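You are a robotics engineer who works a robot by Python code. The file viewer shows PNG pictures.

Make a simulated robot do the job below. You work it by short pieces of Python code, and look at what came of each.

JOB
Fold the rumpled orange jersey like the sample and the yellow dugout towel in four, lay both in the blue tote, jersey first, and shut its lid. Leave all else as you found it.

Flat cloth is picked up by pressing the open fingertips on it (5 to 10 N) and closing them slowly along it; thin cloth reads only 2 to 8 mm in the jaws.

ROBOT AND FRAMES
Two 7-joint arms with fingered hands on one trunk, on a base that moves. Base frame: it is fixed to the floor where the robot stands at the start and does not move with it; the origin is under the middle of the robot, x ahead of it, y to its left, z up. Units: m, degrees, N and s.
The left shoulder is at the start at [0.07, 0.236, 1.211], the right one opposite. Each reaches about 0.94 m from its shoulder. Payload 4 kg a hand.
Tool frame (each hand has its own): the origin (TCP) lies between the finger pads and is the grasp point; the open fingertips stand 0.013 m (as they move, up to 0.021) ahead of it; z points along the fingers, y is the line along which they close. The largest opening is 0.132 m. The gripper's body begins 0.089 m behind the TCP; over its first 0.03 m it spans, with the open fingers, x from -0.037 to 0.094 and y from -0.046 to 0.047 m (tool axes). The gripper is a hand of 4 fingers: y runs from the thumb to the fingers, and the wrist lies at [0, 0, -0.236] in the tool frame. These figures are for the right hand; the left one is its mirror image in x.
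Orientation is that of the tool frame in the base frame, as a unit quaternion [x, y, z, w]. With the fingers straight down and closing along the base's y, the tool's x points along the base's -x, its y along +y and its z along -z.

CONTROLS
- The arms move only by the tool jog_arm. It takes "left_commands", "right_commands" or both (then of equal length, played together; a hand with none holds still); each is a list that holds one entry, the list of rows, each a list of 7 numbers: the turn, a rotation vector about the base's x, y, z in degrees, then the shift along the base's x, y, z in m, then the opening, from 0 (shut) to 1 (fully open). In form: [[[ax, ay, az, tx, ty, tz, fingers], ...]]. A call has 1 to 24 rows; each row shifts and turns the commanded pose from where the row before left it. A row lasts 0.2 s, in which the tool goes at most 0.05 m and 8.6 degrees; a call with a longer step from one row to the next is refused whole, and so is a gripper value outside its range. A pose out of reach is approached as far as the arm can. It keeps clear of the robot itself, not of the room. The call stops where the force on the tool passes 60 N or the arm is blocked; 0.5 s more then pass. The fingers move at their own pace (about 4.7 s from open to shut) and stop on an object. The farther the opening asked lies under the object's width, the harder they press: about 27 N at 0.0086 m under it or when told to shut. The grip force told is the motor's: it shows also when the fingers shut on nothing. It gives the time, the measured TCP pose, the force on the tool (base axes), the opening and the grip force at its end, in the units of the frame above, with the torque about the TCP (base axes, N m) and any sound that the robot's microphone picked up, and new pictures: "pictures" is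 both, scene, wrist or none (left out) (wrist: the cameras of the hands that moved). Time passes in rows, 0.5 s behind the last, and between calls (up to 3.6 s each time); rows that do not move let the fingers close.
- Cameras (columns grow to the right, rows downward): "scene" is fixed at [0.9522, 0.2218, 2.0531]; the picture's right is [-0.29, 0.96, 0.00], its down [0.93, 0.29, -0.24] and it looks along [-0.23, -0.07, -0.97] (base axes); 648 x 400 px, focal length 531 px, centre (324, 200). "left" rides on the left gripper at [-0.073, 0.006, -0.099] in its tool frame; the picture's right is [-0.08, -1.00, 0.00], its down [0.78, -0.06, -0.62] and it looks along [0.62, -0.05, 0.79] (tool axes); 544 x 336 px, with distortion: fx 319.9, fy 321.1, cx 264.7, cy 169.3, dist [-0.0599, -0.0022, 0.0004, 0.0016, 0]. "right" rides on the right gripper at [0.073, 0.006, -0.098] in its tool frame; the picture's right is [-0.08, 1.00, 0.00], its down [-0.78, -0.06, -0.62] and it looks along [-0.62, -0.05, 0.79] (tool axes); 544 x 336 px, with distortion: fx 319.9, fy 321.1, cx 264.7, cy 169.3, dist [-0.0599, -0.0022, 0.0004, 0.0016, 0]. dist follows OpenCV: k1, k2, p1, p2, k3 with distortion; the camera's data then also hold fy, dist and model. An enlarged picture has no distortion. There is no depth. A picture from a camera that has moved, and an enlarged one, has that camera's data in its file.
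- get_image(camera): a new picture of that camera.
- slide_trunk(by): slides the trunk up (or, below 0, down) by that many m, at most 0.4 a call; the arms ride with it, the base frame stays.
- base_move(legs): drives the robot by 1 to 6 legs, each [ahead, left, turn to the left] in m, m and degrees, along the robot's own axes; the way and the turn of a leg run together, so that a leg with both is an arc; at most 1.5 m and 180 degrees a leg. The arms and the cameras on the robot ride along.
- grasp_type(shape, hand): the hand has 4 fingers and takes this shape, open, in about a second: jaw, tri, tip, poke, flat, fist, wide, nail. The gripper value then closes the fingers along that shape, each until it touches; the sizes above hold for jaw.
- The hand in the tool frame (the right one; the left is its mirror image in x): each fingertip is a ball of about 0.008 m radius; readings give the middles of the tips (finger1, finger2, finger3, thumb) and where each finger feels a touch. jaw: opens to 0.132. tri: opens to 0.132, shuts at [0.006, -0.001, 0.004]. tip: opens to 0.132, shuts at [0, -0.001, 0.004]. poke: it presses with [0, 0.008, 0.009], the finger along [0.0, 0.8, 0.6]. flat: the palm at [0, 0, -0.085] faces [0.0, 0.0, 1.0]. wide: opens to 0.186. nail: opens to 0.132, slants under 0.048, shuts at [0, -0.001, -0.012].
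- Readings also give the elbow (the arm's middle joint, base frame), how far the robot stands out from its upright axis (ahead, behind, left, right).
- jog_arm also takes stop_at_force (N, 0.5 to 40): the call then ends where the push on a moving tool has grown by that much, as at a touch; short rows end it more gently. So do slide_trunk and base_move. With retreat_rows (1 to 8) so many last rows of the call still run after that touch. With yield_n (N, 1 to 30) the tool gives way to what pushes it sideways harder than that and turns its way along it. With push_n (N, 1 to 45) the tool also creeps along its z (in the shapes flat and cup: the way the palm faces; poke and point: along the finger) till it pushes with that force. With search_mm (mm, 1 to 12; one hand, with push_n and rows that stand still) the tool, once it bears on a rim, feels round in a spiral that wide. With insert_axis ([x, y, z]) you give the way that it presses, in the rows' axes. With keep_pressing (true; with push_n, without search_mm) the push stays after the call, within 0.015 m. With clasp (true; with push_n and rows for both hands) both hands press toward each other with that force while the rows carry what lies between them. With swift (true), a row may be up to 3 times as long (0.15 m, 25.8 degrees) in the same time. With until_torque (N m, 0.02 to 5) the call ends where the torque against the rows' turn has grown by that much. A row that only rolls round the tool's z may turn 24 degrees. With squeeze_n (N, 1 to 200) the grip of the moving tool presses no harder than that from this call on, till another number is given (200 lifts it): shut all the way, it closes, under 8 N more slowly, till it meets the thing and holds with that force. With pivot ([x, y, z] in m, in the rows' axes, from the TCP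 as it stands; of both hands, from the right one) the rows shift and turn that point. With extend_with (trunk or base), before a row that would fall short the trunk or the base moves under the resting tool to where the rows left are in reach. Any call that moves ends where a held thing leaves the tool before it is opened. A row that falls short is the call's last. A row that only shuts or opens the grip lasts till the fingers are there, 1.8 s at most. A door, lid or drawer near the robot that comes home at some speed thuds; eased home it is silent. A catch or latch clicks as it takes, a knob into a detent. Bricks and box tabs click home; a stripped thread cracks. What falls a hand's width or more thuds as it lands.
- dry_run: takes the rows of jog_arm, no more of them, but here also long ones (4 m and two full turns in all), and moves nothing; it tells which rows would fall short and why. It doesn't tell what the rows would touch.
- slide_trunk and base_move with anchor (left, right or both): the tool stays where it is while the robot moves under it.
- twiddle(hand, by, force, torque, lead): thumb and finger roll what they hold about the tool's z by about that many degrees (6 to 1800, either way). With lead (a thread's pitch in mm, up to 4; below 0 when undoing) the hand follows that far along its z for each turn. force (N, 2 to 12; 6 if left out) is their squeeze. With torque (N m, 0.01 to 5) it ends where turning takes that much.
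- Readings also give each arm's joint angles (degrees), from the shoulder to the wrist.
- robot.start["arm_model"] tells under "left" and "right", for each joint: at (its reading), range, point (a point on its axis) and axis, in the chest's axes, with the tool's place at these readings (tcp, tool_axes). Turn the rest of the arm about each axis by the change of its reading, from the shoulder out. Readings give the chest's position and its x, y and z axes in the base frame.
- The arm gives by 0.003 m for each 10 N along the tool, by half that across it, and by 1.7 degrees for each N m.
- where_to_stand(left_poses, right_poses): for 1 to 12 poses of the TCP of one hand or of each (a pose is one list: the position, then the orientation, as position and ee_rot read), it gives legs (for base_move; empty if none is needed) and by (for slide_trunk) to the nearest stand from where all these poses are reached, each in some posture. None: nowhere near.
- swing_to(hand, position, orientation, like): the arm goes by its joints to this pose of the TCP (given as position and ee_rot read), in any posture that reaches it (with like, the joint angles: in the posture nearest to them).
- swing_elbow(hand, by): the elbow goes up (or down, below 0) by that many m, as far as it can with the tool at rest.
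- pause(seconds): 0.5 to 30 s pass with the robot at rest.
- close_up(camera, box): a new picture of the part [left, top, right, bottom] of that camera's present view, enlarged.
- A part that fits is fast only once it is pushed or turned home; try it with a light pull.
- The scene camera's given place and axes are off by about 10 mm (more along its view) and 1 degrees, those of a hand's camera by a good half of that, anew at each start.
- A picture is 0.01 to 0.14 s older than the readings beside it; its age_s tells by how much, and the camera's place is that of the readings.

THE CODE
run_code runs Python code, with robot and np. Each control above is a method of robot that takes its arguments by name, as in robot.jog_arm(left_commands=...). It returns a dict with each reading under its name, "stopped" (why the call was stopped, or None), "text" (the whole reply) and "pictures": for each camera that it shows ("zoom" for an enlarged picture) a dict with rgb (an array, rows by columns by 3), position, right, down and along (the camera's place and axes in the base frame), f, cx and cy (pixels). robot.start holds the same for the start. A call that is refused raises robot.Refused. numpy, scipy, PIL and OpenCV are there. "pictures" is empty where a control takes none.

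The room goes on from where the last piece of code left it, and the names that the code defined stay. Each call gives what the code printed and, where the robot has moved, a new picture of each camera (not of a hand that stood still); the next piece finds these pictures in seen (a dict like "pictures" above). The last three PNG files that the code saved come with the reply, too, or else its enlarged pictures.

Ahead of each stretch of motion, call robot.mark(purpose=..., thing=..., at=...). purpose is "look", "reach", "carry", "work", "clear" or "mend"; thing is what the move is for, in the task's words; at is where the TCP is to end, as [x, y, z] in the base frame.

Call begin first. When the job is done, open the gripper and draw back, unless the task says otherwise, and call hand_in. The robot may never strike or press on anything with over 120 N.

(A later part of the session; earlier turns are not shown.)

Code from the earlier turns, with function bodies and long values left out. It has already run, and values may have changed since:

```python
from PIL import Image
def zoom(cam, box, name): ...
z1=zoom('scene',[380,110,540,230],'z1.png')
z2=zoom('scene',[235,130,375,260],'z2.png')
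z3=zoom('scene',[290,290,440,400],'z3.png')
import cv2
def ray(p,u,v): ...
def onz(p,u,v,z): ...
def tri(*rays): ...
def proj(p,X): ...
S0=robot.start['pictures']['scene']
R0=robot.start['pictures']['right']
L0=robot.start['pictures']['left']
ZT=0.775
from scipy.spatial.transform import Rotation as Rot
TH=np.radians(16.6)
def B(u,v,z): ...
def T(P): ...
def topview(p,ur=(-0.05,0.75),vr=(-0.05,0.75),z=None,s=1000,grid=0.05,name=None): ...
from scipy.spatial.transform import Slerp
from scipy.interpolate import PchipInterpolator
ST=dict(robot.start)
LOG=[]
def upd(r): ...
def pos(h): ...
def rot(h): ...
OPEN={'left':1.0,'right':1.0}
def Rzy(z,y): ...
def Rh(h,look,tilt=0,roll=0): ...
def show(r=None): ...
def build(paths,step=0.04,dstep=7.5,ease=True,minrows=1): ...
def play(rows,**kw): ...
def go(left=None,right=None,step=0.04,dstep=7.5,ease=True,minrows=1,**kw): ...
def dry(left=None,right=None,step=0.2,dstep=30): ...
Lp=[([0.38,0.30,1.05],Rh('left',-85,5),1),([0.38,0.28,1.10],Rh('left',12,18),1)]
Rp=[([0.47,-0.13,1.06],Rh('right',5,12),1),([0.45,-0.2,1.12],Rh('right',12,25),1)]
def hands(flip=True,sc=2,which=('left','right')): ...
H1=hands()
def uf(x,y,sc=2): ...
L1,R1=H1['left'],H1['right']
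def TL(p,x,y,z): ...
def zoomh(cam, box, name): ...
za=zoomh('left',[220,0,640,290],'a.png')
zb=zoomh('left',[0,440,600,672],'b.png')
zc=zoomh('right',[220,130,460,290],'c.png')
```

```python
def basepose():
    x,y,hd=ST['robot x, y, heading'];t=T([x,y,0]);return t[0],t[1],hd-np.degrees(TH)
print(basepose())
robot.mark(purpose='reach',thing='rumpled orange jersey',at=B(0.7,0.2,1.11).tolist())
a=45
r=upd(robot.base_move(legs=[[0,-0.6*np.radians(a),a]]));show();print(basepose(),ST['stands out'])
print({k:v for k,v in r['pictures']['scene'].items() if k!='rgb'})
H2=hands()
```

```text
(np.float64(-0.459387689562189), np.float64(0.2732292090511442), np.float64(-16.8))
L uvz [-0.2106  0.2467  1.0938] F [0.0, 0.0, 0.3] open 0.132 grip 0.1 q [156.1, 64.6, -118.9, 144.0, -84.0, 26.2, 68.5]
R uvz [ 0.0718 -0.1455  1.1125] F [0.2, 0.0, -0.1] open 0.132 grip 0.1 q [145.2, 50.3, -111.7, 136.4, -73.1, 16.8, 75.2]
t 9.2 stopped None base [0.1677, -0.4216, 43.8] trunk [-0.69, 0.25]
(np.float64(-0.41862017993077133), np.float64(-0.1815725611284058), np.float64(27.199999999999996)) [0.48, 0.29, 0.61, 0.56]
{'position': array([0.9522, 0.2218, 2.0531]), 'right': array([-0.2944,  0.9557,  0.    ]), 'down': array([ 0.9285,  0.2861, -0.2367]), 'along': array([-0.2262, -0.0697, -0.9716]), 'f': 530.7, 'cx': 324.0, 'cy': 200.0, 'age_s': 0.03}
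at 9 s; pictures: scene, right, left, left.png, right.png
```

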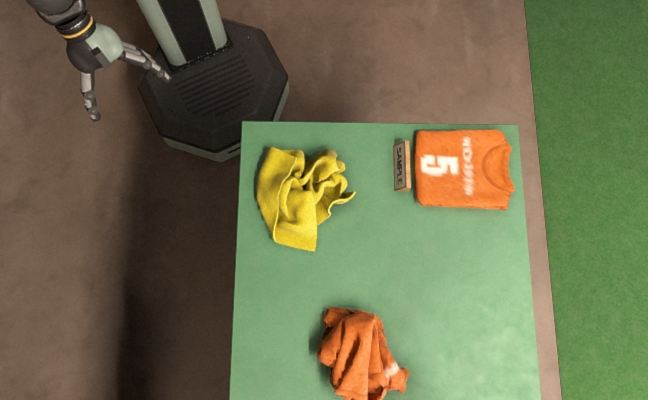

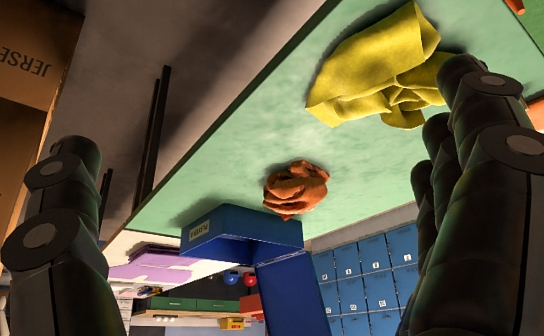

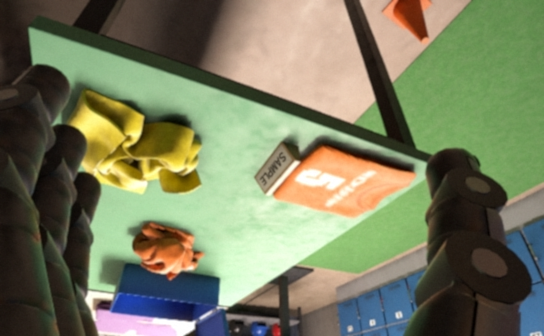

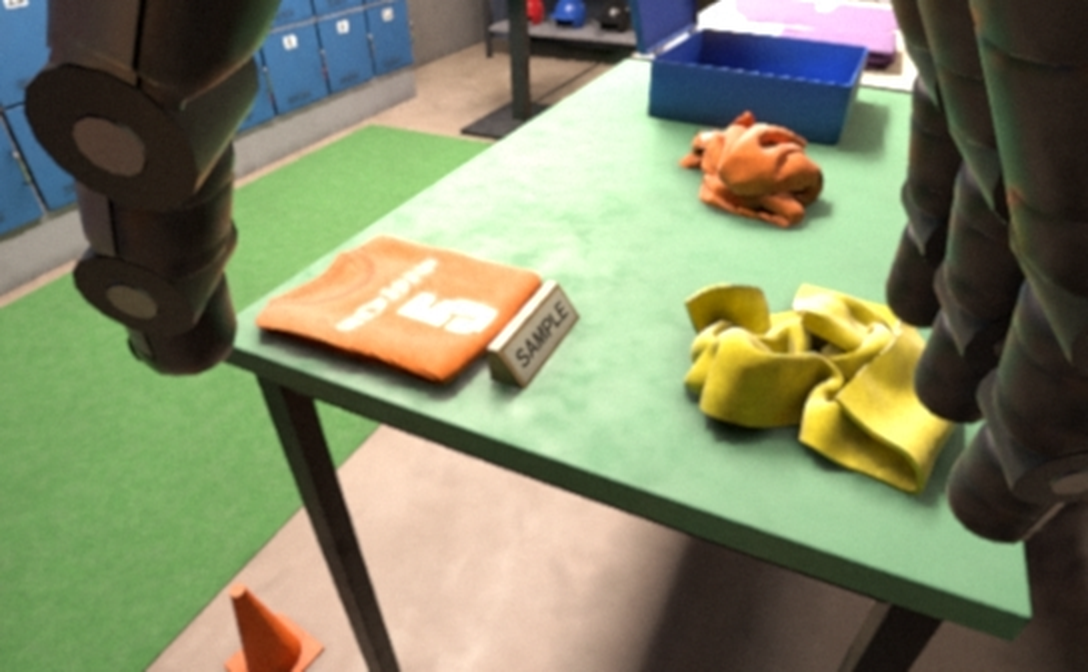

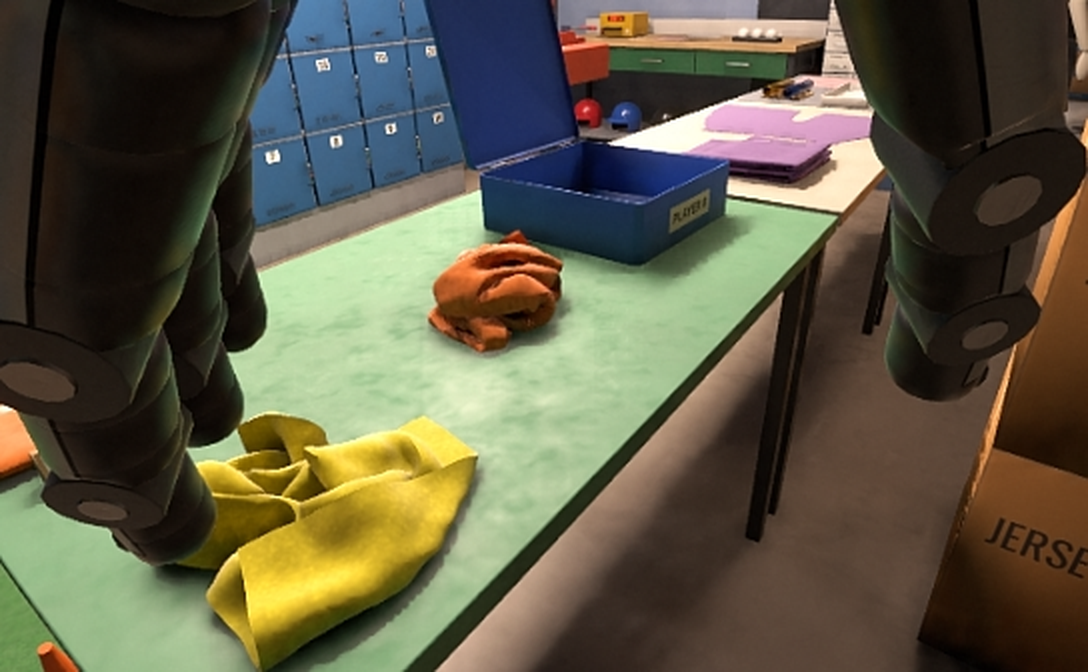

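```python
za2=zoomh('left',[240,210,600,420],'a.png');zb2=zoomh('right',[390,215,610,365],'b.png');zc2=zoomh('right',[380,0,780,280],'c.png')
L2,R2=H2['left'],H2['right']
print('corner',tri(ray(L2,*uf(1030,617)),ray(S0,242.5,121.3)),T(tri(ray(L2,*uf(1030,617)),ray(R0,232,48))[0]))
for z in(0.78,0.79,0.80,0.81):
    print(z,TL(L2,1030,617,z),TL(L2,229,349,z),TL(R2,405,669,z),TL(R2,838,216,z),TL(R2,480,190,z),'tote',TL(R2,636,265,z),TL(R2,723,216,z),TL(R2,485,228,z))
```

```text
corner (array([ 0.5240405 , -0.11716296,  0.7932168 ]), [0.008997057365036592, 0.008997057365036547]) [-0.01147473  0.03275282  0.82036404]
0.78 [0.021 0.011 0.78 ] [0.017 0.717 0.78 ] [0.134 0.034 0.78 ] [1.218 0.013 0.78 ] [1.021 0.725 0.78 ] tote [0.818 0.229 0.78 ] [1.11  0.199 0.78 ] [0.834 0.553 0.78 ]
0.79 [0.013 0.016 0.79 ] [0.009 0.704 0.79 ] [0.131 0.028 0.79 ] [1.186 0.008 0.79 ] [0.995 0.701 0.79 ] tote [0.797 0.218 0.79 ] [1.081 0.189 0.79 ] [0.813 0.533 0.79 ]
0.8 [0.005 0.021 0.8  ] [0.001 0.69  0.8  ] [0.127 0.022 0.8  ] [1.155 0.002 0.8  ] [0.969 0.677 0.8  ] tote [0.775 0.207 0.8  ] [1.053 0.179 0.8  ] [0.791 0.514 0.8  ]
0.81 [-0.004  0.026  0.81 ] [-0.007  0.677  0.81 ] [0.123 0.016 0.81 ] [ 1.124 -0.003  0.81 ] [0.942 0.654 0.81 ] tote [0.754 0.195 0.81 ] [1.024 0.168 0.81 ] [0.769 0.495 0.81 ]
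at 9 s; pictures: a.png, b.png, c.png
```

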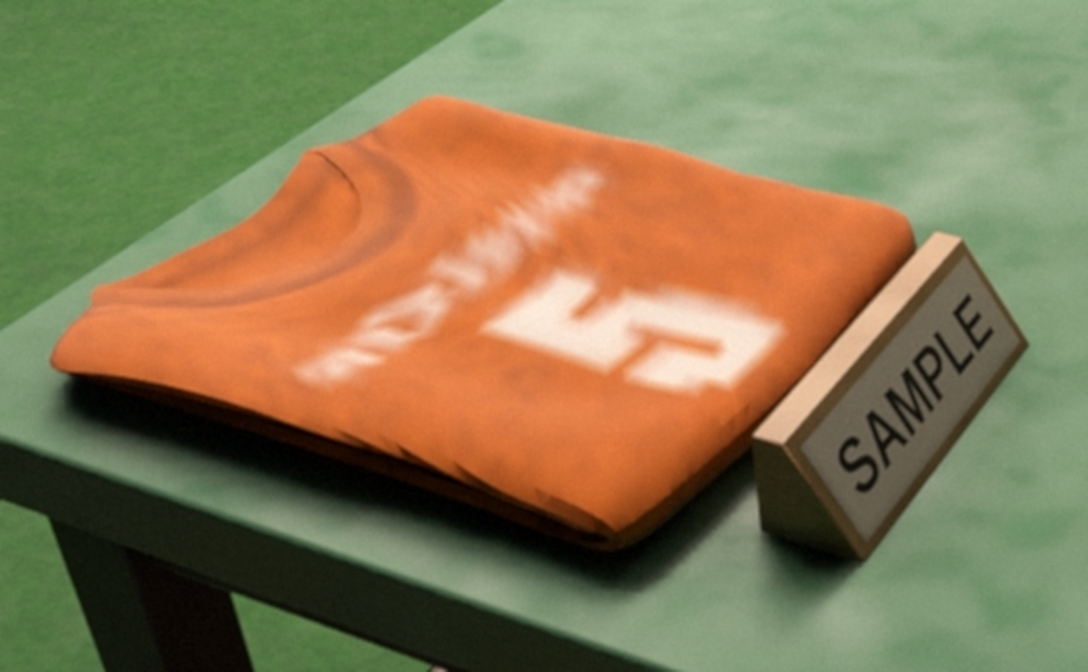

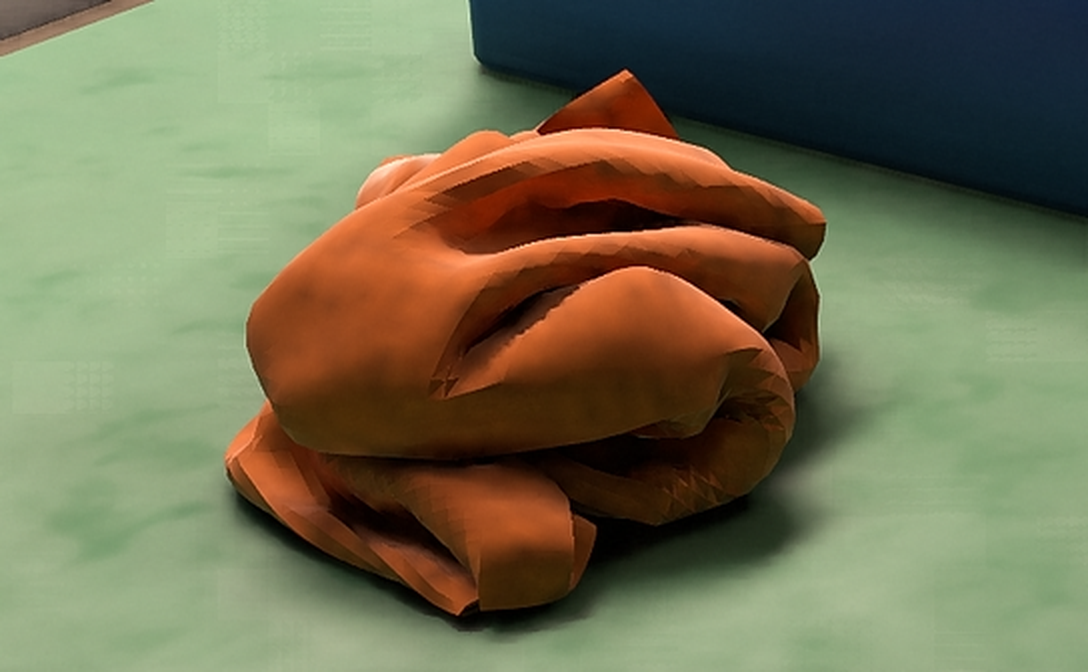

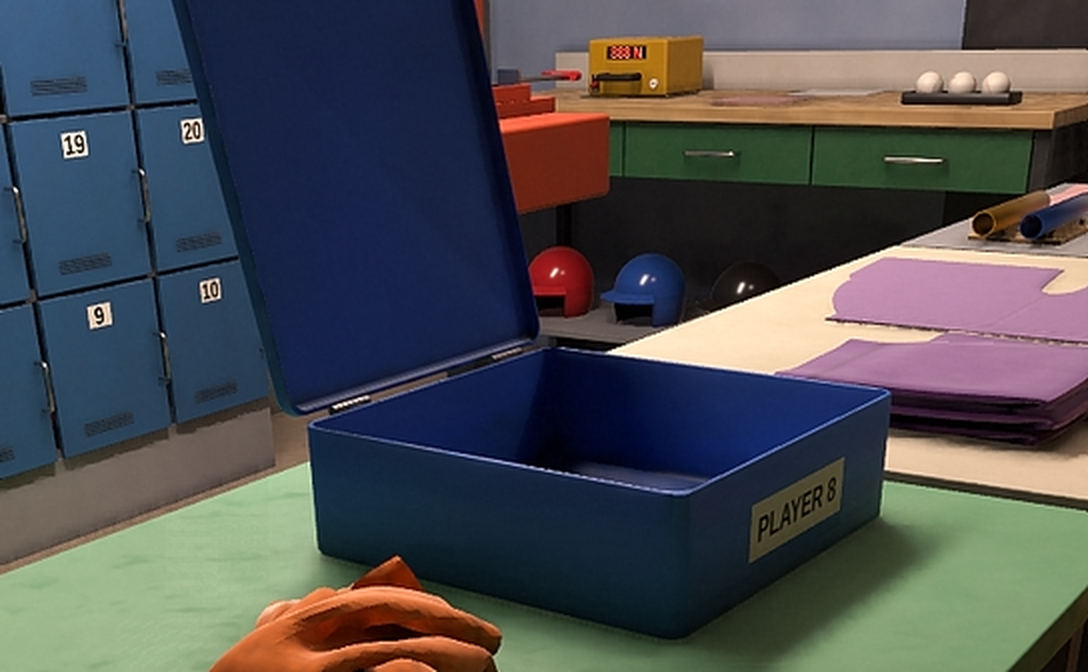

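```python
ZT=0.79
def leg(p0,p1):
    th=np.radians(p1[2]-p0[2]);c,s=np.cos(np.radians(p0[2])),np.sin(np.radians(p0[2]))
    d=np.array([[c,s],[-s,c]])@(np.array(p1[:2])-np.array(p0[:2]))
    if abs(th)>1e-6:
        Vm=np.array([[np.sin(th),-(1-np.cos(th))],[1-np.cos(th),np.sin(th)]])/th;d=np.linalg.solve(Vm,d)
    return [float(d[0]),float(d[1]),float(np.degrees(th))]
p0=basepose();p1=(0.12,-0.42,78);p2=(0.52,-0.27,90)
legs=[leg(p0,p1),leg(p1,p2)];print(legs)
robot.mark(purpose='reach',thing='rumpled orange jersey',at=B(0.72,0.18,1.11).tolist())
r=upd(robot.base_move(legs=legs));show();print(basepose(),ST['stands out'],T(ST['right_elbow']),T(ST['left_elbow']))
H3=hands()
```

```text
[[0.142351695610346, -0.5919005989963778, 50.80000000000001], [0.19133918941267172, -0.38282880303820477, 12.000000000000002]]
L uvz [0.2274 0.1193 1.0943] F [-0.3, 0.1, 0.2] open 0.132 grip 0.1 q [156.1, 64.6, -118.8, 144.1, -84.0, 26.2, 68.5]
R uvz [0.7052 0.1918 1.1133] F [-0.1, -0.1, 0.2] open 0.132 grip 0.1 q [145.2, 50.3, -111.7, 136.5, -73.1, 16.9, 75.3]
t 15.0 stopped None base [1.0854, -0.2298, 106.7] trunk [-0.69, 0.25]
(np.float64(0.5156274755241553), np.float64(-0.25994250611353753), np.float64(90.1)) [0.48, 0.29, 0.61, 0.56] [ 0.99857423 -0.03900674  1.405     ] [-0.02314907 -0.10600458  1.3629    ]
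at 15 s; pictures: scene, right, left, left.png, right.png
```

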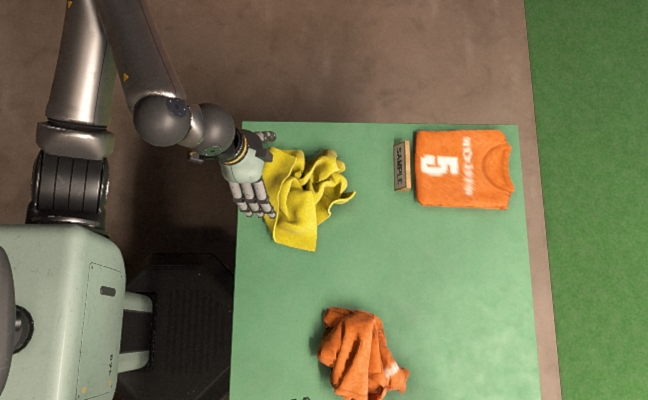

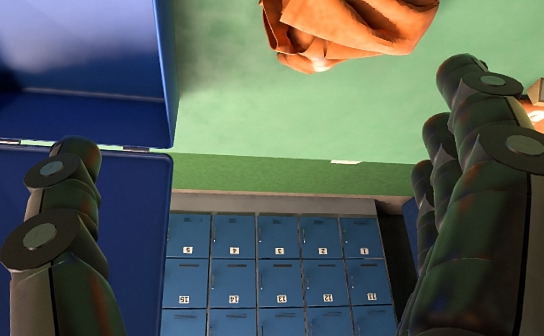

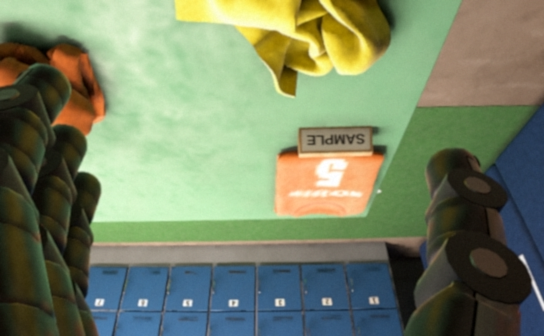

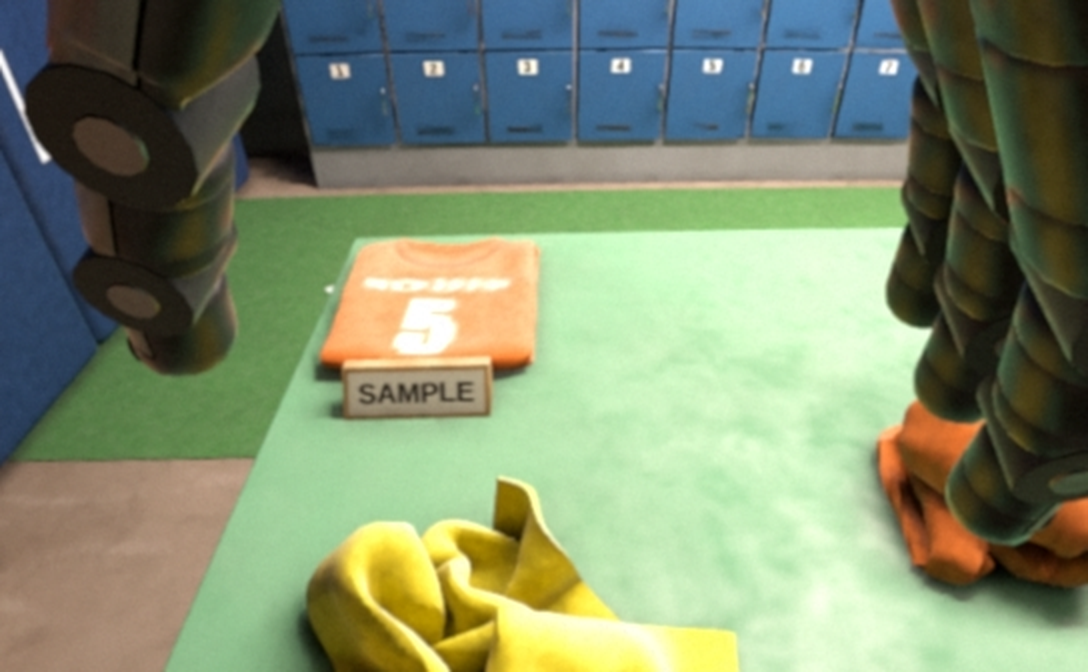

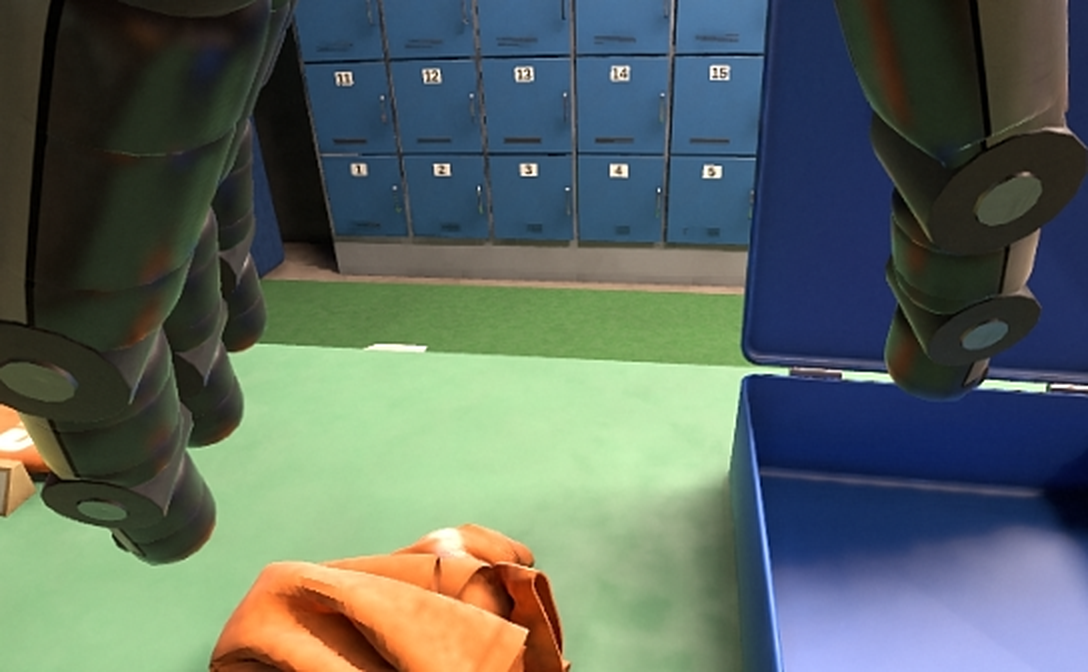

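```python
def zs(box,name,rotd=90,size=None):
    p=robot.close_up(camera='scene',box=[float(x) for x in box])['pictures']['zoom']
    im=Image.fromarray(p['rgb']);im=im.resize((im.width*2,im.height*2),Image.LANCZOS)
    im.rotate(rotd,expand=True).save(name);return p
def top(ur,vr,name='t.png',z=None,px=1000,grid=0.05):
    """high-resolution rectified top view from tiled close-ups of the scene camera"""
    z=ZT if z is None else z
    s=px/max(ur[1]-ur[0],vr[1]-vr[0])
    c=proj(S0,np.array([B(u,v,z) for u in ur for v in vr]))
    l,t=np.maximum(c.min(0)-2,0);r_,b=np.minimum(c.max(0)+2,[648,400])
    k=float(np.clip(s/420*1.1,1,6));tw,th=648/k,400/k
    nx=max(1,int(np.ceil((r_-l)/(tw-4))));ny=max(1,int(np.ceil((b-t)/(th-4))))
    out=None
    for i in range(nx):
        for j in range(ny):
            x0=min(l+i*(tw-4),648-tw);y0=min(t+j*(th-4),400-th)
            p=robot.close_up(camera='scene',box=[float(x0),float(y0),float(x0+tw),float(y0+th)])['pictures']['zoom']
            im=topview(p,ur,vr,z,s,0).astype(np.float32)
            m=topview({**p,'rgb':np.full_like(p['rgb'],255)},ur,vr,z,s,0)[...,0]>250
            m=cv2.erode(m.astype(np.uint8),np.ones((5,5),np.uint8))>0
            if out is None: out=np.zeros_like(im);W=np.zeros(m.shape,np.float32)
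            out[m]+=im[m];W[m]+=1
    im=(out/np.maximum(W,1)[...,None]).astype(np.uint8)
    raw=im.copy()
    if grid:
        ov=im.copy();gu=np.arange(np.ceil(ur[0]/grid-1e-6)*grid,ur[1],grid);gv=np.arange(np.ceil(vr[0]/grid-1e-6)*grid,vr[1],grid)
        for g in gu:
            for h in gv:
                x=int(round((g-ur[0])*s));y=int(round((vr[1]-h)*s));cv2.drawMarker(ov,(x,y),(0,0,160),cv2.MARKER_CROSS,9,1)
        im=cv2.addWeighted(im,0.35,ov,0.65,0)
        for g in gu: cv2.putText(im,'%.2f'%g,(int(round((g-ur[0])*s))-14,12),0,0.42,(0,0,255),1,cv2.LINE_AA)
        for g in gv: cv2.putText(im,'%.2f'%g,(2,int(round((vr[1]-g)*s))+4),0,0.42,(0,0,255),1,cv2.LINE_AA)
    Image.fromarray(im).save(name);return raw
top((0.42,0.70),(0.16,0.44),z=0.83,name='a.png');
zb3=zoomh('right',[300,490,600,672],'b.png');zc3=zoomh('left',[800,380,1088,620],'c.png')
```

```text
at 15 s; pictures: a.png, b.png, c.png
```

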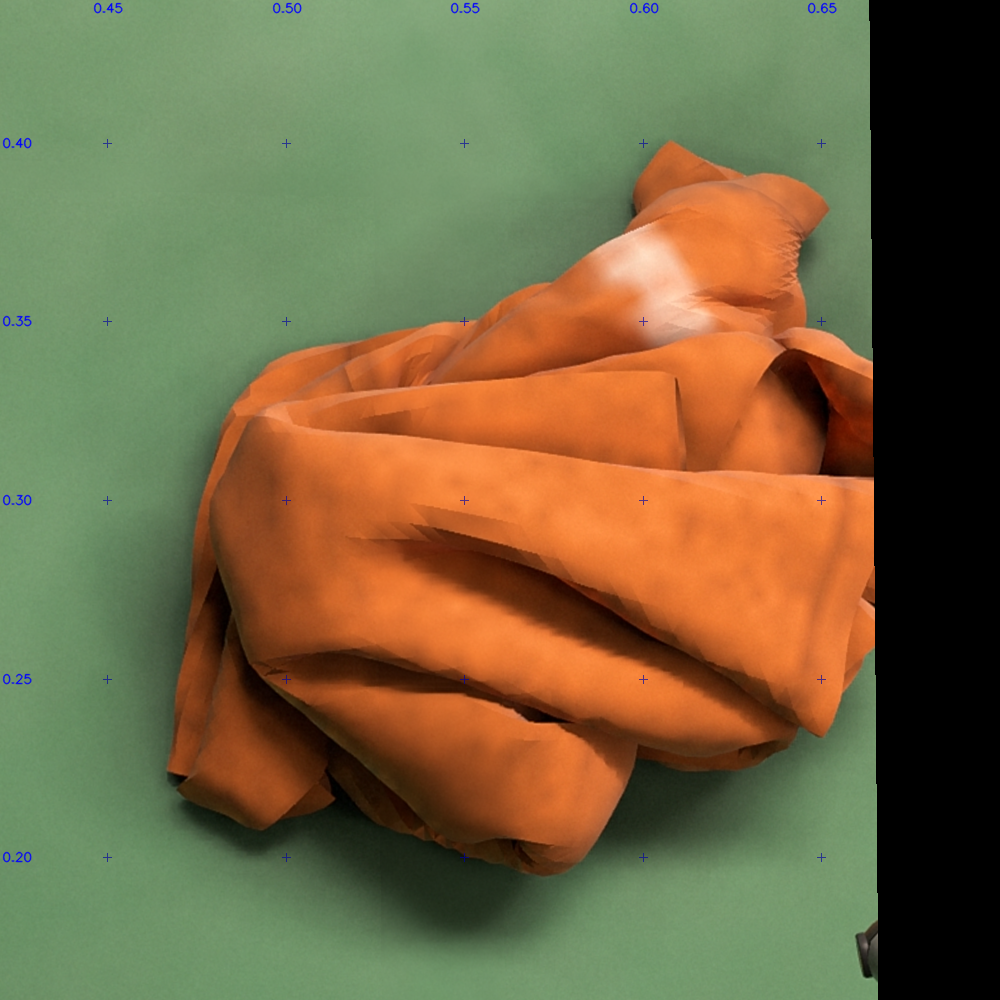

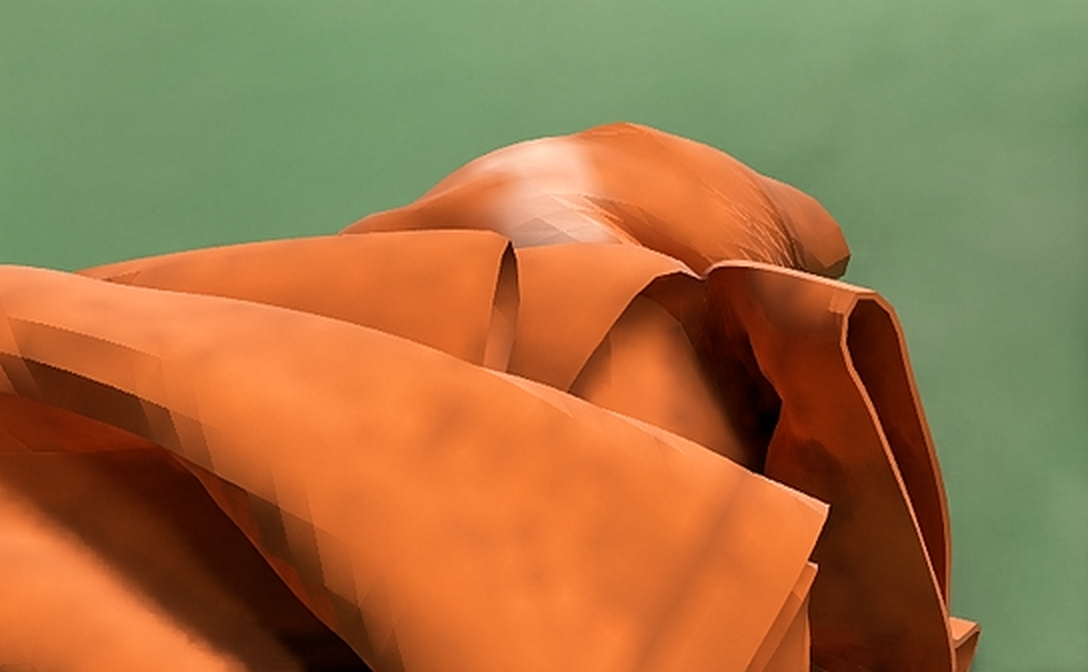

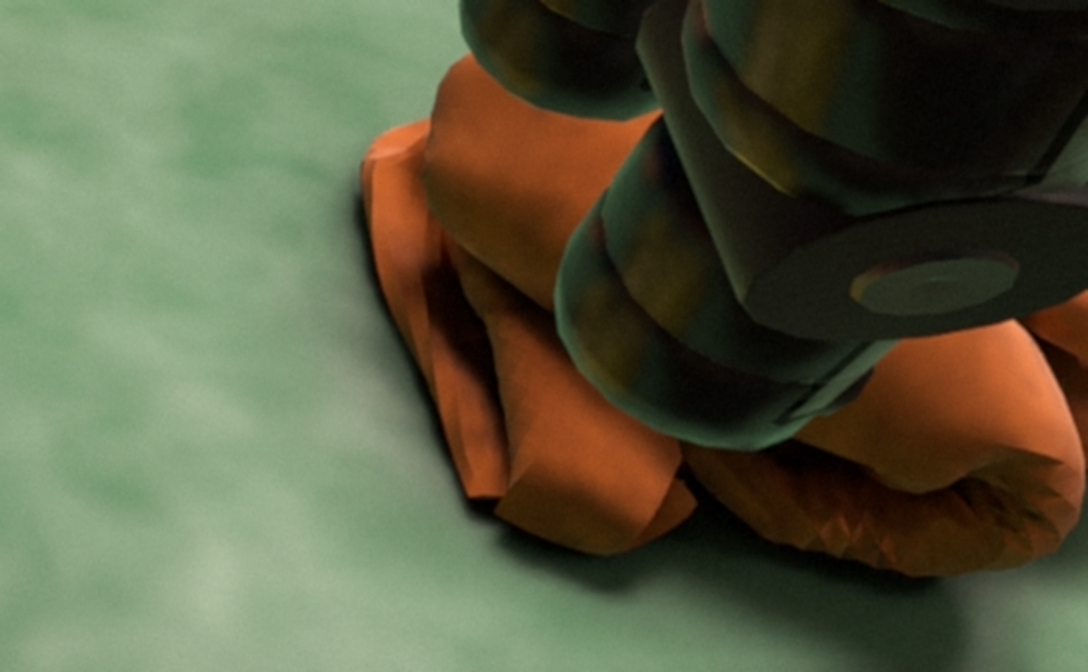

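```python
def tips(h,S=None):
    S=ST if S is None else S
    return np.array(S[h+'_position'])+Rot.from_quat(S[h+'_ee_rot']).apply(np.array(S[h+'_fingertips']))
def overlay(p,P,name,sc=2,rad=None):
    im=cv2.resize(p['rgb'],None,fx=sc,fy=sc,interpolation=cv2.INTER_CUBIC).copy()
    q=proj(p,P)
    for X,(x,y) in zip(np.atleast_2d(P),q):
        c=(int((x+.5)*sc),int((y+.5)*sc));cv2.drawMarker(im,c,(255,0,255),cv2.MARKER_CROSS,8,1)
        if rad: cv2.circle(im,c,int(rad*p['f']/((X-p['position'])@p['along'])*sc),(255,0,255),1)
    Image.fromarray(im).save(name);return (q+.5)*sc
pz=robot.close_up(camera='scene',box=[190,122,352,222])['pictures']['zoom']
print(overlay(pz,tips('left'),'a.png',rad=0.008))
p=dict(S0);x0,y0,x1,y1=190,20,490,125
p['rgb']=S0['rgb'][y0:y1,x0:x1];p['cx']=S0['cx']-x0;p['cy']=S0['cy']-y0
print(overlay(p,np.r_[tips('left',robot.start),tips('right',robot.start)],'b.png',sc=5,rad=0.008))
print(overlay(H3['right'],tips('right'),'c.png',rad=0.008))
```

```text
[[565.32155877 696.21985262]
 [655.96323219 699.70966838]
 [747.56970199 707.22123154]
 [747.52257268  90.67432812]]
[[1389.89863043  422.47503288]
 [1400.74090596  375.47623578]
 [1413.35878351  329.650449  ]
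 [1069.78605192  280.93863328]
 [ 530.2765048   266.15039845]
 [ 514.33074567  313.61086008]
 [ 496.25393896  361.21515585]
 [ 185.71841545  218.08227827]]
[[942.23086602 179.69856411]
 [903.48902837 280.28548966]
 [874.82212132 374.2344363 ]
 [170.49314006 336.47504292]]
at 15 s; pictures: a.png, b.png, c.png
```

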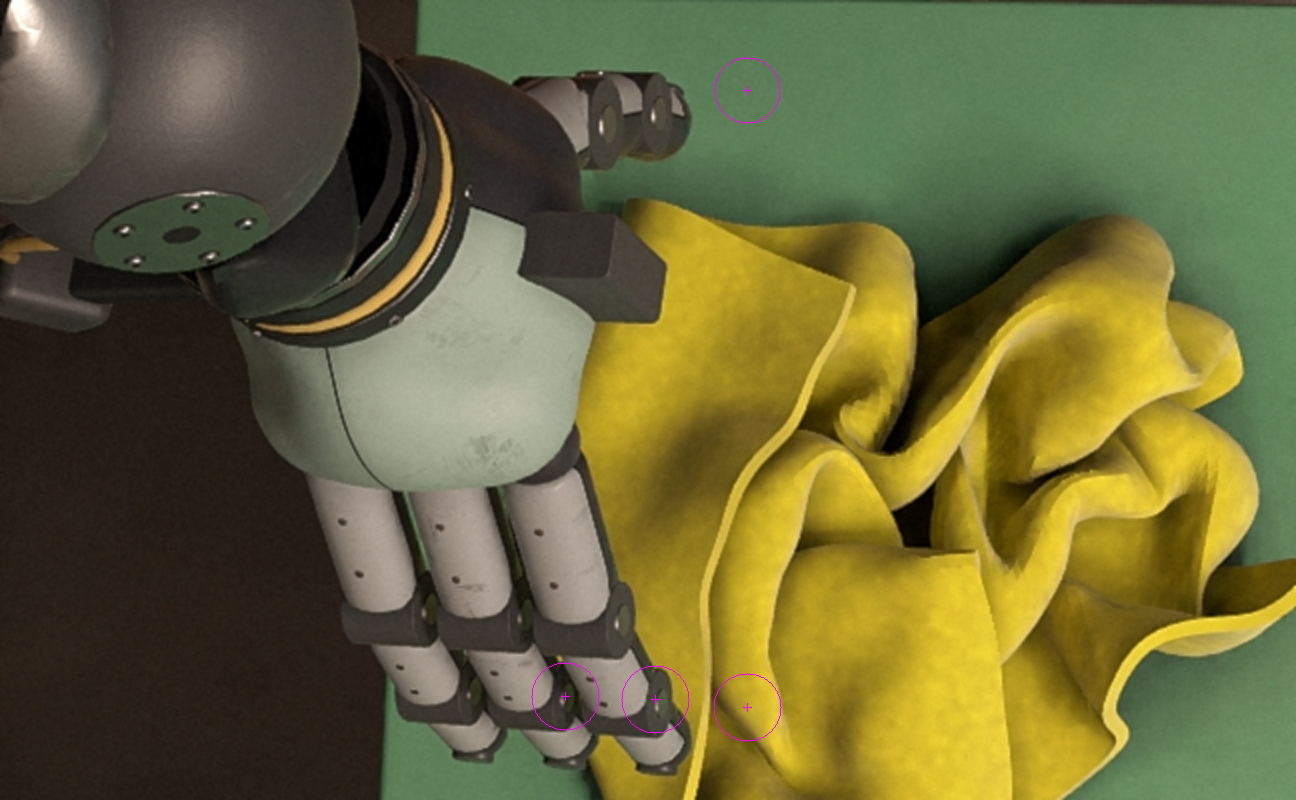

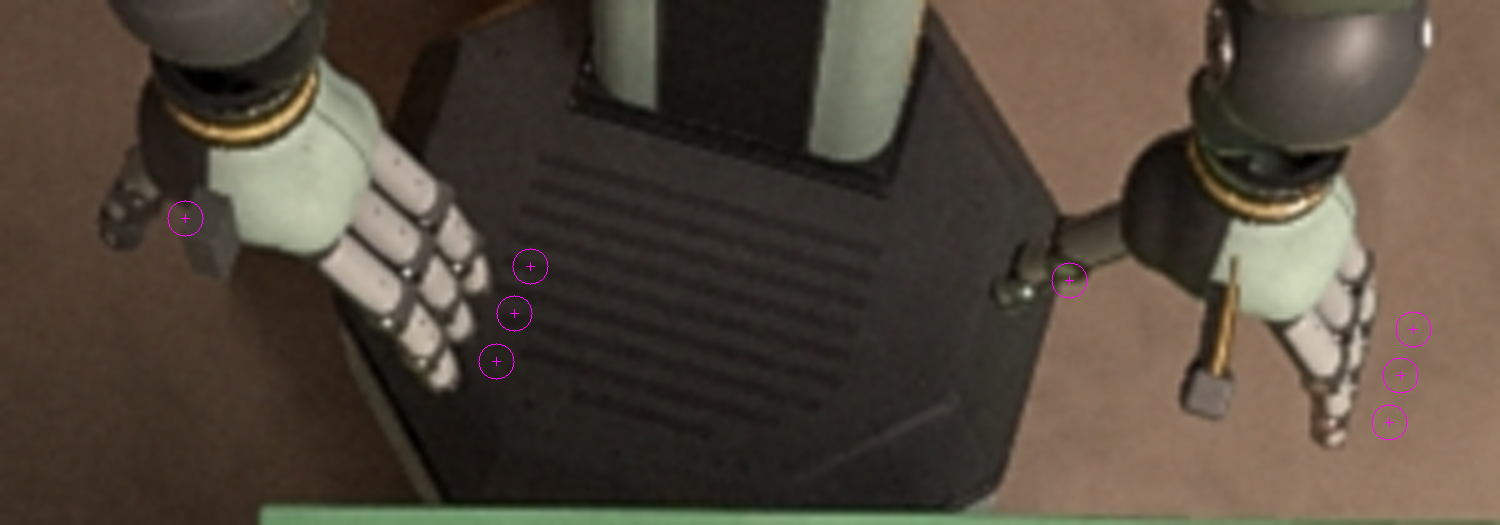

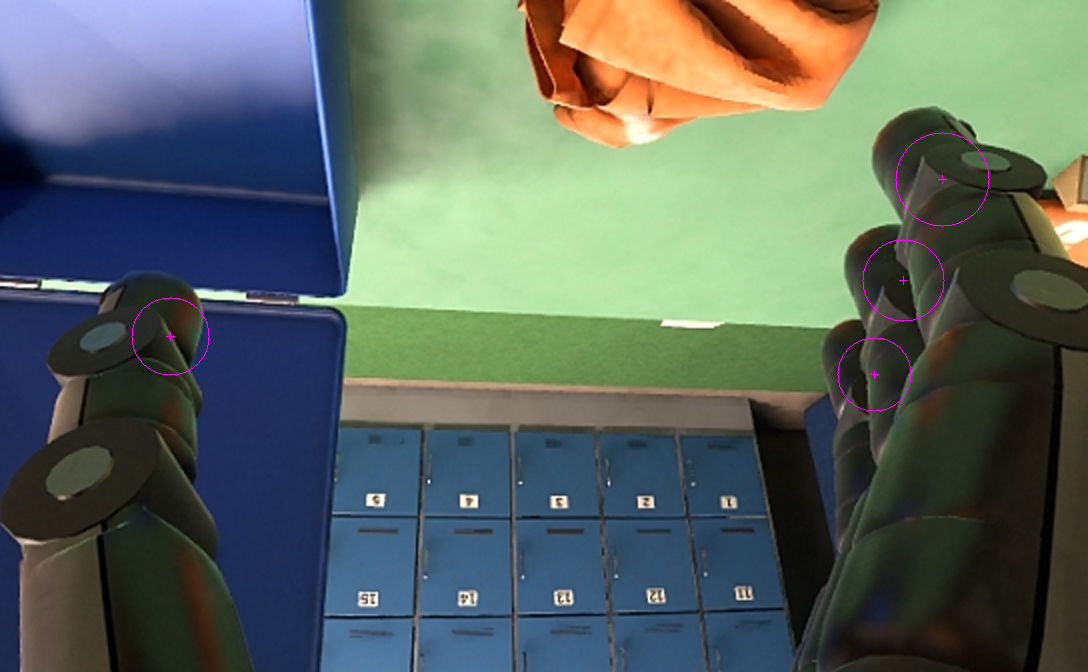

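```python
from scipy.optimize import least_squares
L3,R3=H3['left'],H3['right']
print(za['rgb'].shape, z2['rgb'].shape)
CAL={'scene':np.zeros(6),'left':np.zeros(6),'right':np.zeros(6)}
def cal(p,c,x=None):
    x=CAL[c] if x is None else x
    if p.get('cal'): return p
    M=np.stack([p['right'],p['down'],p['along']],1);M2=M@Rot.from_rotvec(x[:3]).as_matrix()
    return {**p,'position':p['position']+M@x[3:],'right':M2[:,0],'down':M2[:,1],'along':M2[:,2],'cal':True}
F=lambda x,y:uf(x,y)
feat={
'A':[('scene',S0,(242.3,121.2)),('right',R0,(231.7,48.5)),('left',L2,F(1030,617))],
'B':[('scene',z1,(516,50)),('left',L3,F(355,238))],
'T1':[('scene',z2,(354,374)),('left',L1,F(667,328)),('right',R1,F(232,451)),('right',R2,F(425,417)),('left',L3,F(736,632)),('left',L2,F(803,284))],
'T2':[('scene',z2,(298,85)),('right',R0,(401.7,117)),('right',R1,F(200,614)),('right',R2,F(238,549)),('left',L2,F(838,401))],
'T3':[('scene',z2,(479,190)),('left',L3,F(498,477)),('left',L2,F(686,299))],
'J1':[('scene',z3,(380,301)),('right',zb3,F(510,240))],
'J2':[('scene',z3,(197,61)),('left',zc3,F(470,497)),('right',zb2,F(459,614)),('left',za,F(893,629))],
'J3':[('left',za,F(600,368)),('right',zb2,F(627,70)),('right',zb3,F(865,292))],
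'K1':[('right',zc2,F(311,425)),('right',R3,F(744,377)),('left',za,F(217,282))],
'K2':[('right',zc2,F(688,493)),('left',za,F(755,236)),('right',zc,F(403,339))],
'K3':[('right',zc2,F(889,390)),('left',za,F(660,129)),('right',zc,F(555,144))],
'C1':[('scene',z1,(507,266)),('left',zb,F(88,571)),('left',za2,F(305,152))],
'J4':[('scene',z3,(487,299)),('right',zb3,F(849,268))],
'J5':[('scene',z3,(213,372)),('right',zb2,F(826,222))],
}
known=[]
tl=tips('left')
for X,q in zip(tl,[(472,730),(562,735),(657,742),(657,122)]): known.append(('scene',pz,X,(q[0]/2-.5,q[1]/2-.5),0.002))
t0=np.r_[tips('left',robot.start),tips('right',robot.start)]
for i,q in {0:(1330,432),3:(1010,292),6:(440,372),7:(120,230)}.items(): known.append(('scene',S0,t0[i],(q[0]/5-.5+190,q[1]/5-.5+20),0.003))
tr=tips('right')
for X,q in zip(tr,[(921,156),(886,266),(858,357),(161,311)]): known.append(('right',R3,X,(q[0]/2-.5,q[1]/2-.5),0.0015))
for i,q in {0:(992,494),1:(957,380),3:(194,333)}.items(): known.append(('left',L3,tl[i],F(*q),0.0015))
edges=[('scene',S0,(229.5,399),'v0'),('scene',S0,(540.5,399),'v1'),('right',R1,F(432,660),'v0'),('right',R1,F(442,191),'v0'),('left',L1,F(1080,515),'v0'),('left',L1,F(553,82),'v0'),('left',L1,F(5,650),'v1'),('left',L1,F(115,320),'v1'),('right',R2,F(405,669),'v0'),('right',R2,F(838,216),'v0'),('right',R2,F(480,190),'v1'),('right',R3,F(270,344),'v1'),('right',R3,F(740,366),'v1'),('left',L3,F(900,228),'v1'),('left',L3,F(165,670),'u0'),('left',L0,(0,78),'u0'),('left',L0,(320,1),'u0'),('right',R0,(355,335),'v0')]
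names=list(feat);X0=np.array([tri(*[ray(p,*q) for c,p,q in feat[n]])[0] for n in names])
def res(x,verbose=False):
    C={c:x[6*i:6*i+6] for i,c in enumerate(('scene','left','right'))};ox,oy,th,zt,w=x[18:23];X=x[23:].reshape(-1,3)
    o=np.array([ox,oy,zt]);u=np.array([np.cos(th),np.sin(th),0]);v=np.array([-np.sin(th),np.cos(th),0]);out=[]
    for c,(sr,sp) in dict(scene=(0.015,0.012),left=(0.009,0.005),right=(0.009,0.005)).items(): out+=list(C[c][:3]/sr)+list(C[c][3:]/sp)
    def e(c,p,P,q,s):
        oo,d=ray(cal(p,c,C[c]),*q);return np.cross(P-oo,d)/s
    for n,P in zip(names,X):
        for c,p,q in feat[n]:
            r_=e(c,p,P,q,0.003);out+=list(r_)
            if verbose and np.linalg.norm(r_)>1.5: print(n,c,np.linalg.norm(r_).round(1))
    for c,p,P,q,s in known:
        r_=e(c,p,P,q,s);out+=list(r_)
        if verbose and np.linalg.norm(r_)>1.5: print('tip',c,q,np.linalg.norm(r_).round(1))
    out+=list((X[0]-o)/0.001)+list((X[1]-o-w*v)/0.001)
    for c,p,q,k in edges:
        oo,d=ray(cal(p,c,C[c]),*q);P0={'v0':o,'v1':o+w*v,'u0':o}[k];n=np.cross(d,v if k=='u0' else u);n/=np.linalg.norm(n)
        out.append((P0-oo)@n/0.003)
        if verbose and abs(out[-1])>1.5: print('edge',c,k,round(out[-1],1))
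    return np.array(out)
sol=least_squares(res,np.r_[np.zeros(18),0.517,-0.12,TH,0.79,0.7,X0.ravel()],loss='soft_l1',x_scale=0.01)
res(sol.x,True);x=sol.x
for i,c in enumerate(('scene','left','right')): print(c,np.degrees(x[6*i:6*i+3]).round(2),(x[6*i+3:6*i+6]*1000).round(1))
print('table',x[18:20].round(4),np.degrees(x[20]).round(2),x[21:23].round(4))
for n,P in zip(names,x[23:].reshape(-1,3)): print(n,T(P).round(3))
```

```text
(333, 544, 3) (400, 648, 3)
J4 scene 8.6
J4 right 2.7
scene [-0.19  1.04  0.25] [  3.3 -10.5  -1.2]
left [-0.25 -0.25  0.04] [ 3.6 -1.3  5.1]
right [-0.53  0.26 -0.34] [ 2.4  3.3 -1.1]
table [ 0.5113 -0.0999] 16.25 [0.8022 0.6973]
A [0.003 0.029 0.802]
B [0.007 0.726 0.802]
T1 [0.331 0.212 0.808]
T2 [0.11  0.167 0.843]
T3 [0.195 0.307 0.845]
J1 [0.6   0.353 0.877]
J2 [0.459 0.248 0.809]
J3 [0.662 0.344 0.881]
K1 [0.801 0.534 0.906]
K2 [0.79  0.215 0.905]
K3 [1.093 0.203 0.908]
C1 [0.179 0.701 0.811]
J4 [0.633 0.431 0.784]
J5 [0.643 0.256 0.854]
at 15 s; pictures: none, as the robot has not moved
```

```python
for i,c in enumerate(('scene','left','right')): CAL[c]=x[6*i:6*i+6].copy()
TH=x[20];O=np.array([x[18],x[19],0]);U=np.array([np.cos(TH),np.sin(TH),0]);V=np.array([-np.sin(TH),np.cos(TH),0]);ZT=0.802
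S0=cal(S0,'scene');TD=np.degrees(TH)
def cu(cam,box): return cal(robot.close_up(camera=cam,box=[float(t) for t in box])['pictures']['zoom'],cam)
def snap(cam): return cal(robot.get_image(camera=cam)['pictures'][cam],cam)
def hands(flip=True,sc=2,which=('left','right')):
    out={}
    for c in which:
        p=snap(c);out[c]=p
        im=Image.fromarray(p['rgb']).resize((544*sc,336*sc),Image.LANCZOS)
        (im.rotate(180) if flip else im).save(c+'.png')
    return out
def zoomh(cam,box,name):
    l,t,r_,b=box;cx,cy=(l+r_)/2,(t+b)/2;w=max(r_-l,(b-t)*544/336);h=w*336/544
    cx=np.clip(cx,w/2,1088-w/2);cy=np.clip(cy,h/2,672-h/2)
    p=cu(cam,[544-(cx+w/2)/2,336-(cy+h/2)/2,544-(cx-w/2)/2,336-(cy-h/2)/2])
    H_,W_=p['rgb'].shape[:2]
    Image.fromarray(p['rgb']).rotate(180).resize((2*W_,2*H_),Image.LANCZOS).save(name);return p
def fr(p,x,y):
    H_,W_=p['rgb'].shape[:2];return ray(p,W_-x/2-.5,H_-y/2-.5)
def fz(p,x,y,z=None):
    o,d=fr(p,x,y);z=ZT if z is None else z;return T(o+d*(z-o[2])/d[2]).round(4)
def sr(u,v,z):
    o=S0['position'];d=B(u,v,z)-o;return o,d/np.linalg.norm(d)
def gridon(im,ur,vr,s,grid):
    ov=im.copy();gu=np.arange(np.ceil(ur[0]/grid-1e-6)*grid,ur[1],grid);gv=np.arange(np.ceil(vr[0]/grid-1e-6)*grid,vr[1],grid)
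    for g in gu:
        for h in gv: cv2.drawMarker(ov,(int(round((g-ur[0])*s)),int(round((vr[1]-h)*s))),(0,0,160),cv2.MARKER_CROSS,9,1)
    im=cv2.addWeighted(im,0.35,ov,0.65,0)
    for g in gu: cv2.putText(im,'%.2f'%g,(int(round((g-ur[0])*s))-14,12),0,0.42,(0,0,255),1,cv2.LINE_AA)
    for g in gv: cv2.putText(im,'%.2f'%g,(2,int(round((vr[1]-g)*s))+4),0,0.42,(0,0,255),1,cv2.LINE_AA)
    return im
def top(ur,vr,name='t.png',z=None,px=1000,grid=0.05):
    z=ZT if z is None else z
    s=px/max(ur[1]-ur[0],vr[1]-vr[0])
    c=proj(S0,np.array([B(u,v,z) for u in ur for v in vr]))
    l,t=np.maximum(c.min(0)-2,0);r_,b=np.minimum(c.max(0)+2,[648,400])
    k=float(np.clip(s/420*1.1,1,6));tw,th=648/k,400/k
    nx=max(1,int(np.ceil((r_-l)/(tw-4))));ny=max(1,int(np.ceil((b-t)/(th-4))))
    out=None
    for i in range(nx):
        for j in range(ny):
            x0=min(l+i*(tw-4),648-tw);y0=min(t+j*(th-4),400-th)
            p=cu('scene',[x0,y0,min(648,x0+tw),min(400,y0+th)])
            im=topview(p,ur,vr,z,s,0).astype(np.float32)
            m=topview({**p,'rgb':np.full_like(p['rgb'],255)},ur,vr,z,s,0)[...,0]>250
            m=cv2.erode(m.astype(np.uint8),np.ones((5,5),np.uint8))>0
            if out is None: out=np.zeros_like(im);W=np.zeros(m.shape,np.float32)
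            out[m]+=im[m];W[m]+=1
    raw=(out/np.maximum(W,1)[...,None]).astype(np.uint8)
    Image.fromarray(gridon(raw,ur,vr,s,grid) if grid else raw).save(name);return raw
def toph(p,ur,vr,name,z=None,px=900,grid=0.05):
    s=px/max(ur[1]-ur[0],vr[1]-vr[0]);raw=topview(p,ur,vr,z,s,0)
    Image.fromarray(gridon(raw,ur,vr,s,grid)).save(name);return raw
top((0.41,0.68),(0.17,0.44),z=0.812,name='a.png',px=900);
SAMPLE=top((-0.02,0.28),(0.40,0.70),z=0.822,name='b.png',px=900);
show();print(basepose())
```

```text
L uvz [0.2242 0.0922 1.0943] F [-0.3, 0.1, 0.2] open 0.132 grip 0.1 q [156.1, 64.6, -118.8, 144.1, -84.0, 26.2, 68.5]
R uvz [0.7016 0.1676 1.1133] F [-0.1, -0.1, 0.2] open 0.132 grip 0.1 q [145.2, 50.3, -111.7, 136.5, -73.1, 16.9, 75.3]
t 15.0 stopped None base [1.0854, -0.2298, 106.7] trunk [-0.69, 0.25]
(np.float64(0.5147744709701592), np.float64(-0.2853248731683136), np.float64(90.44800073934206))
at 15 s; pictures: a.png, b.png
```

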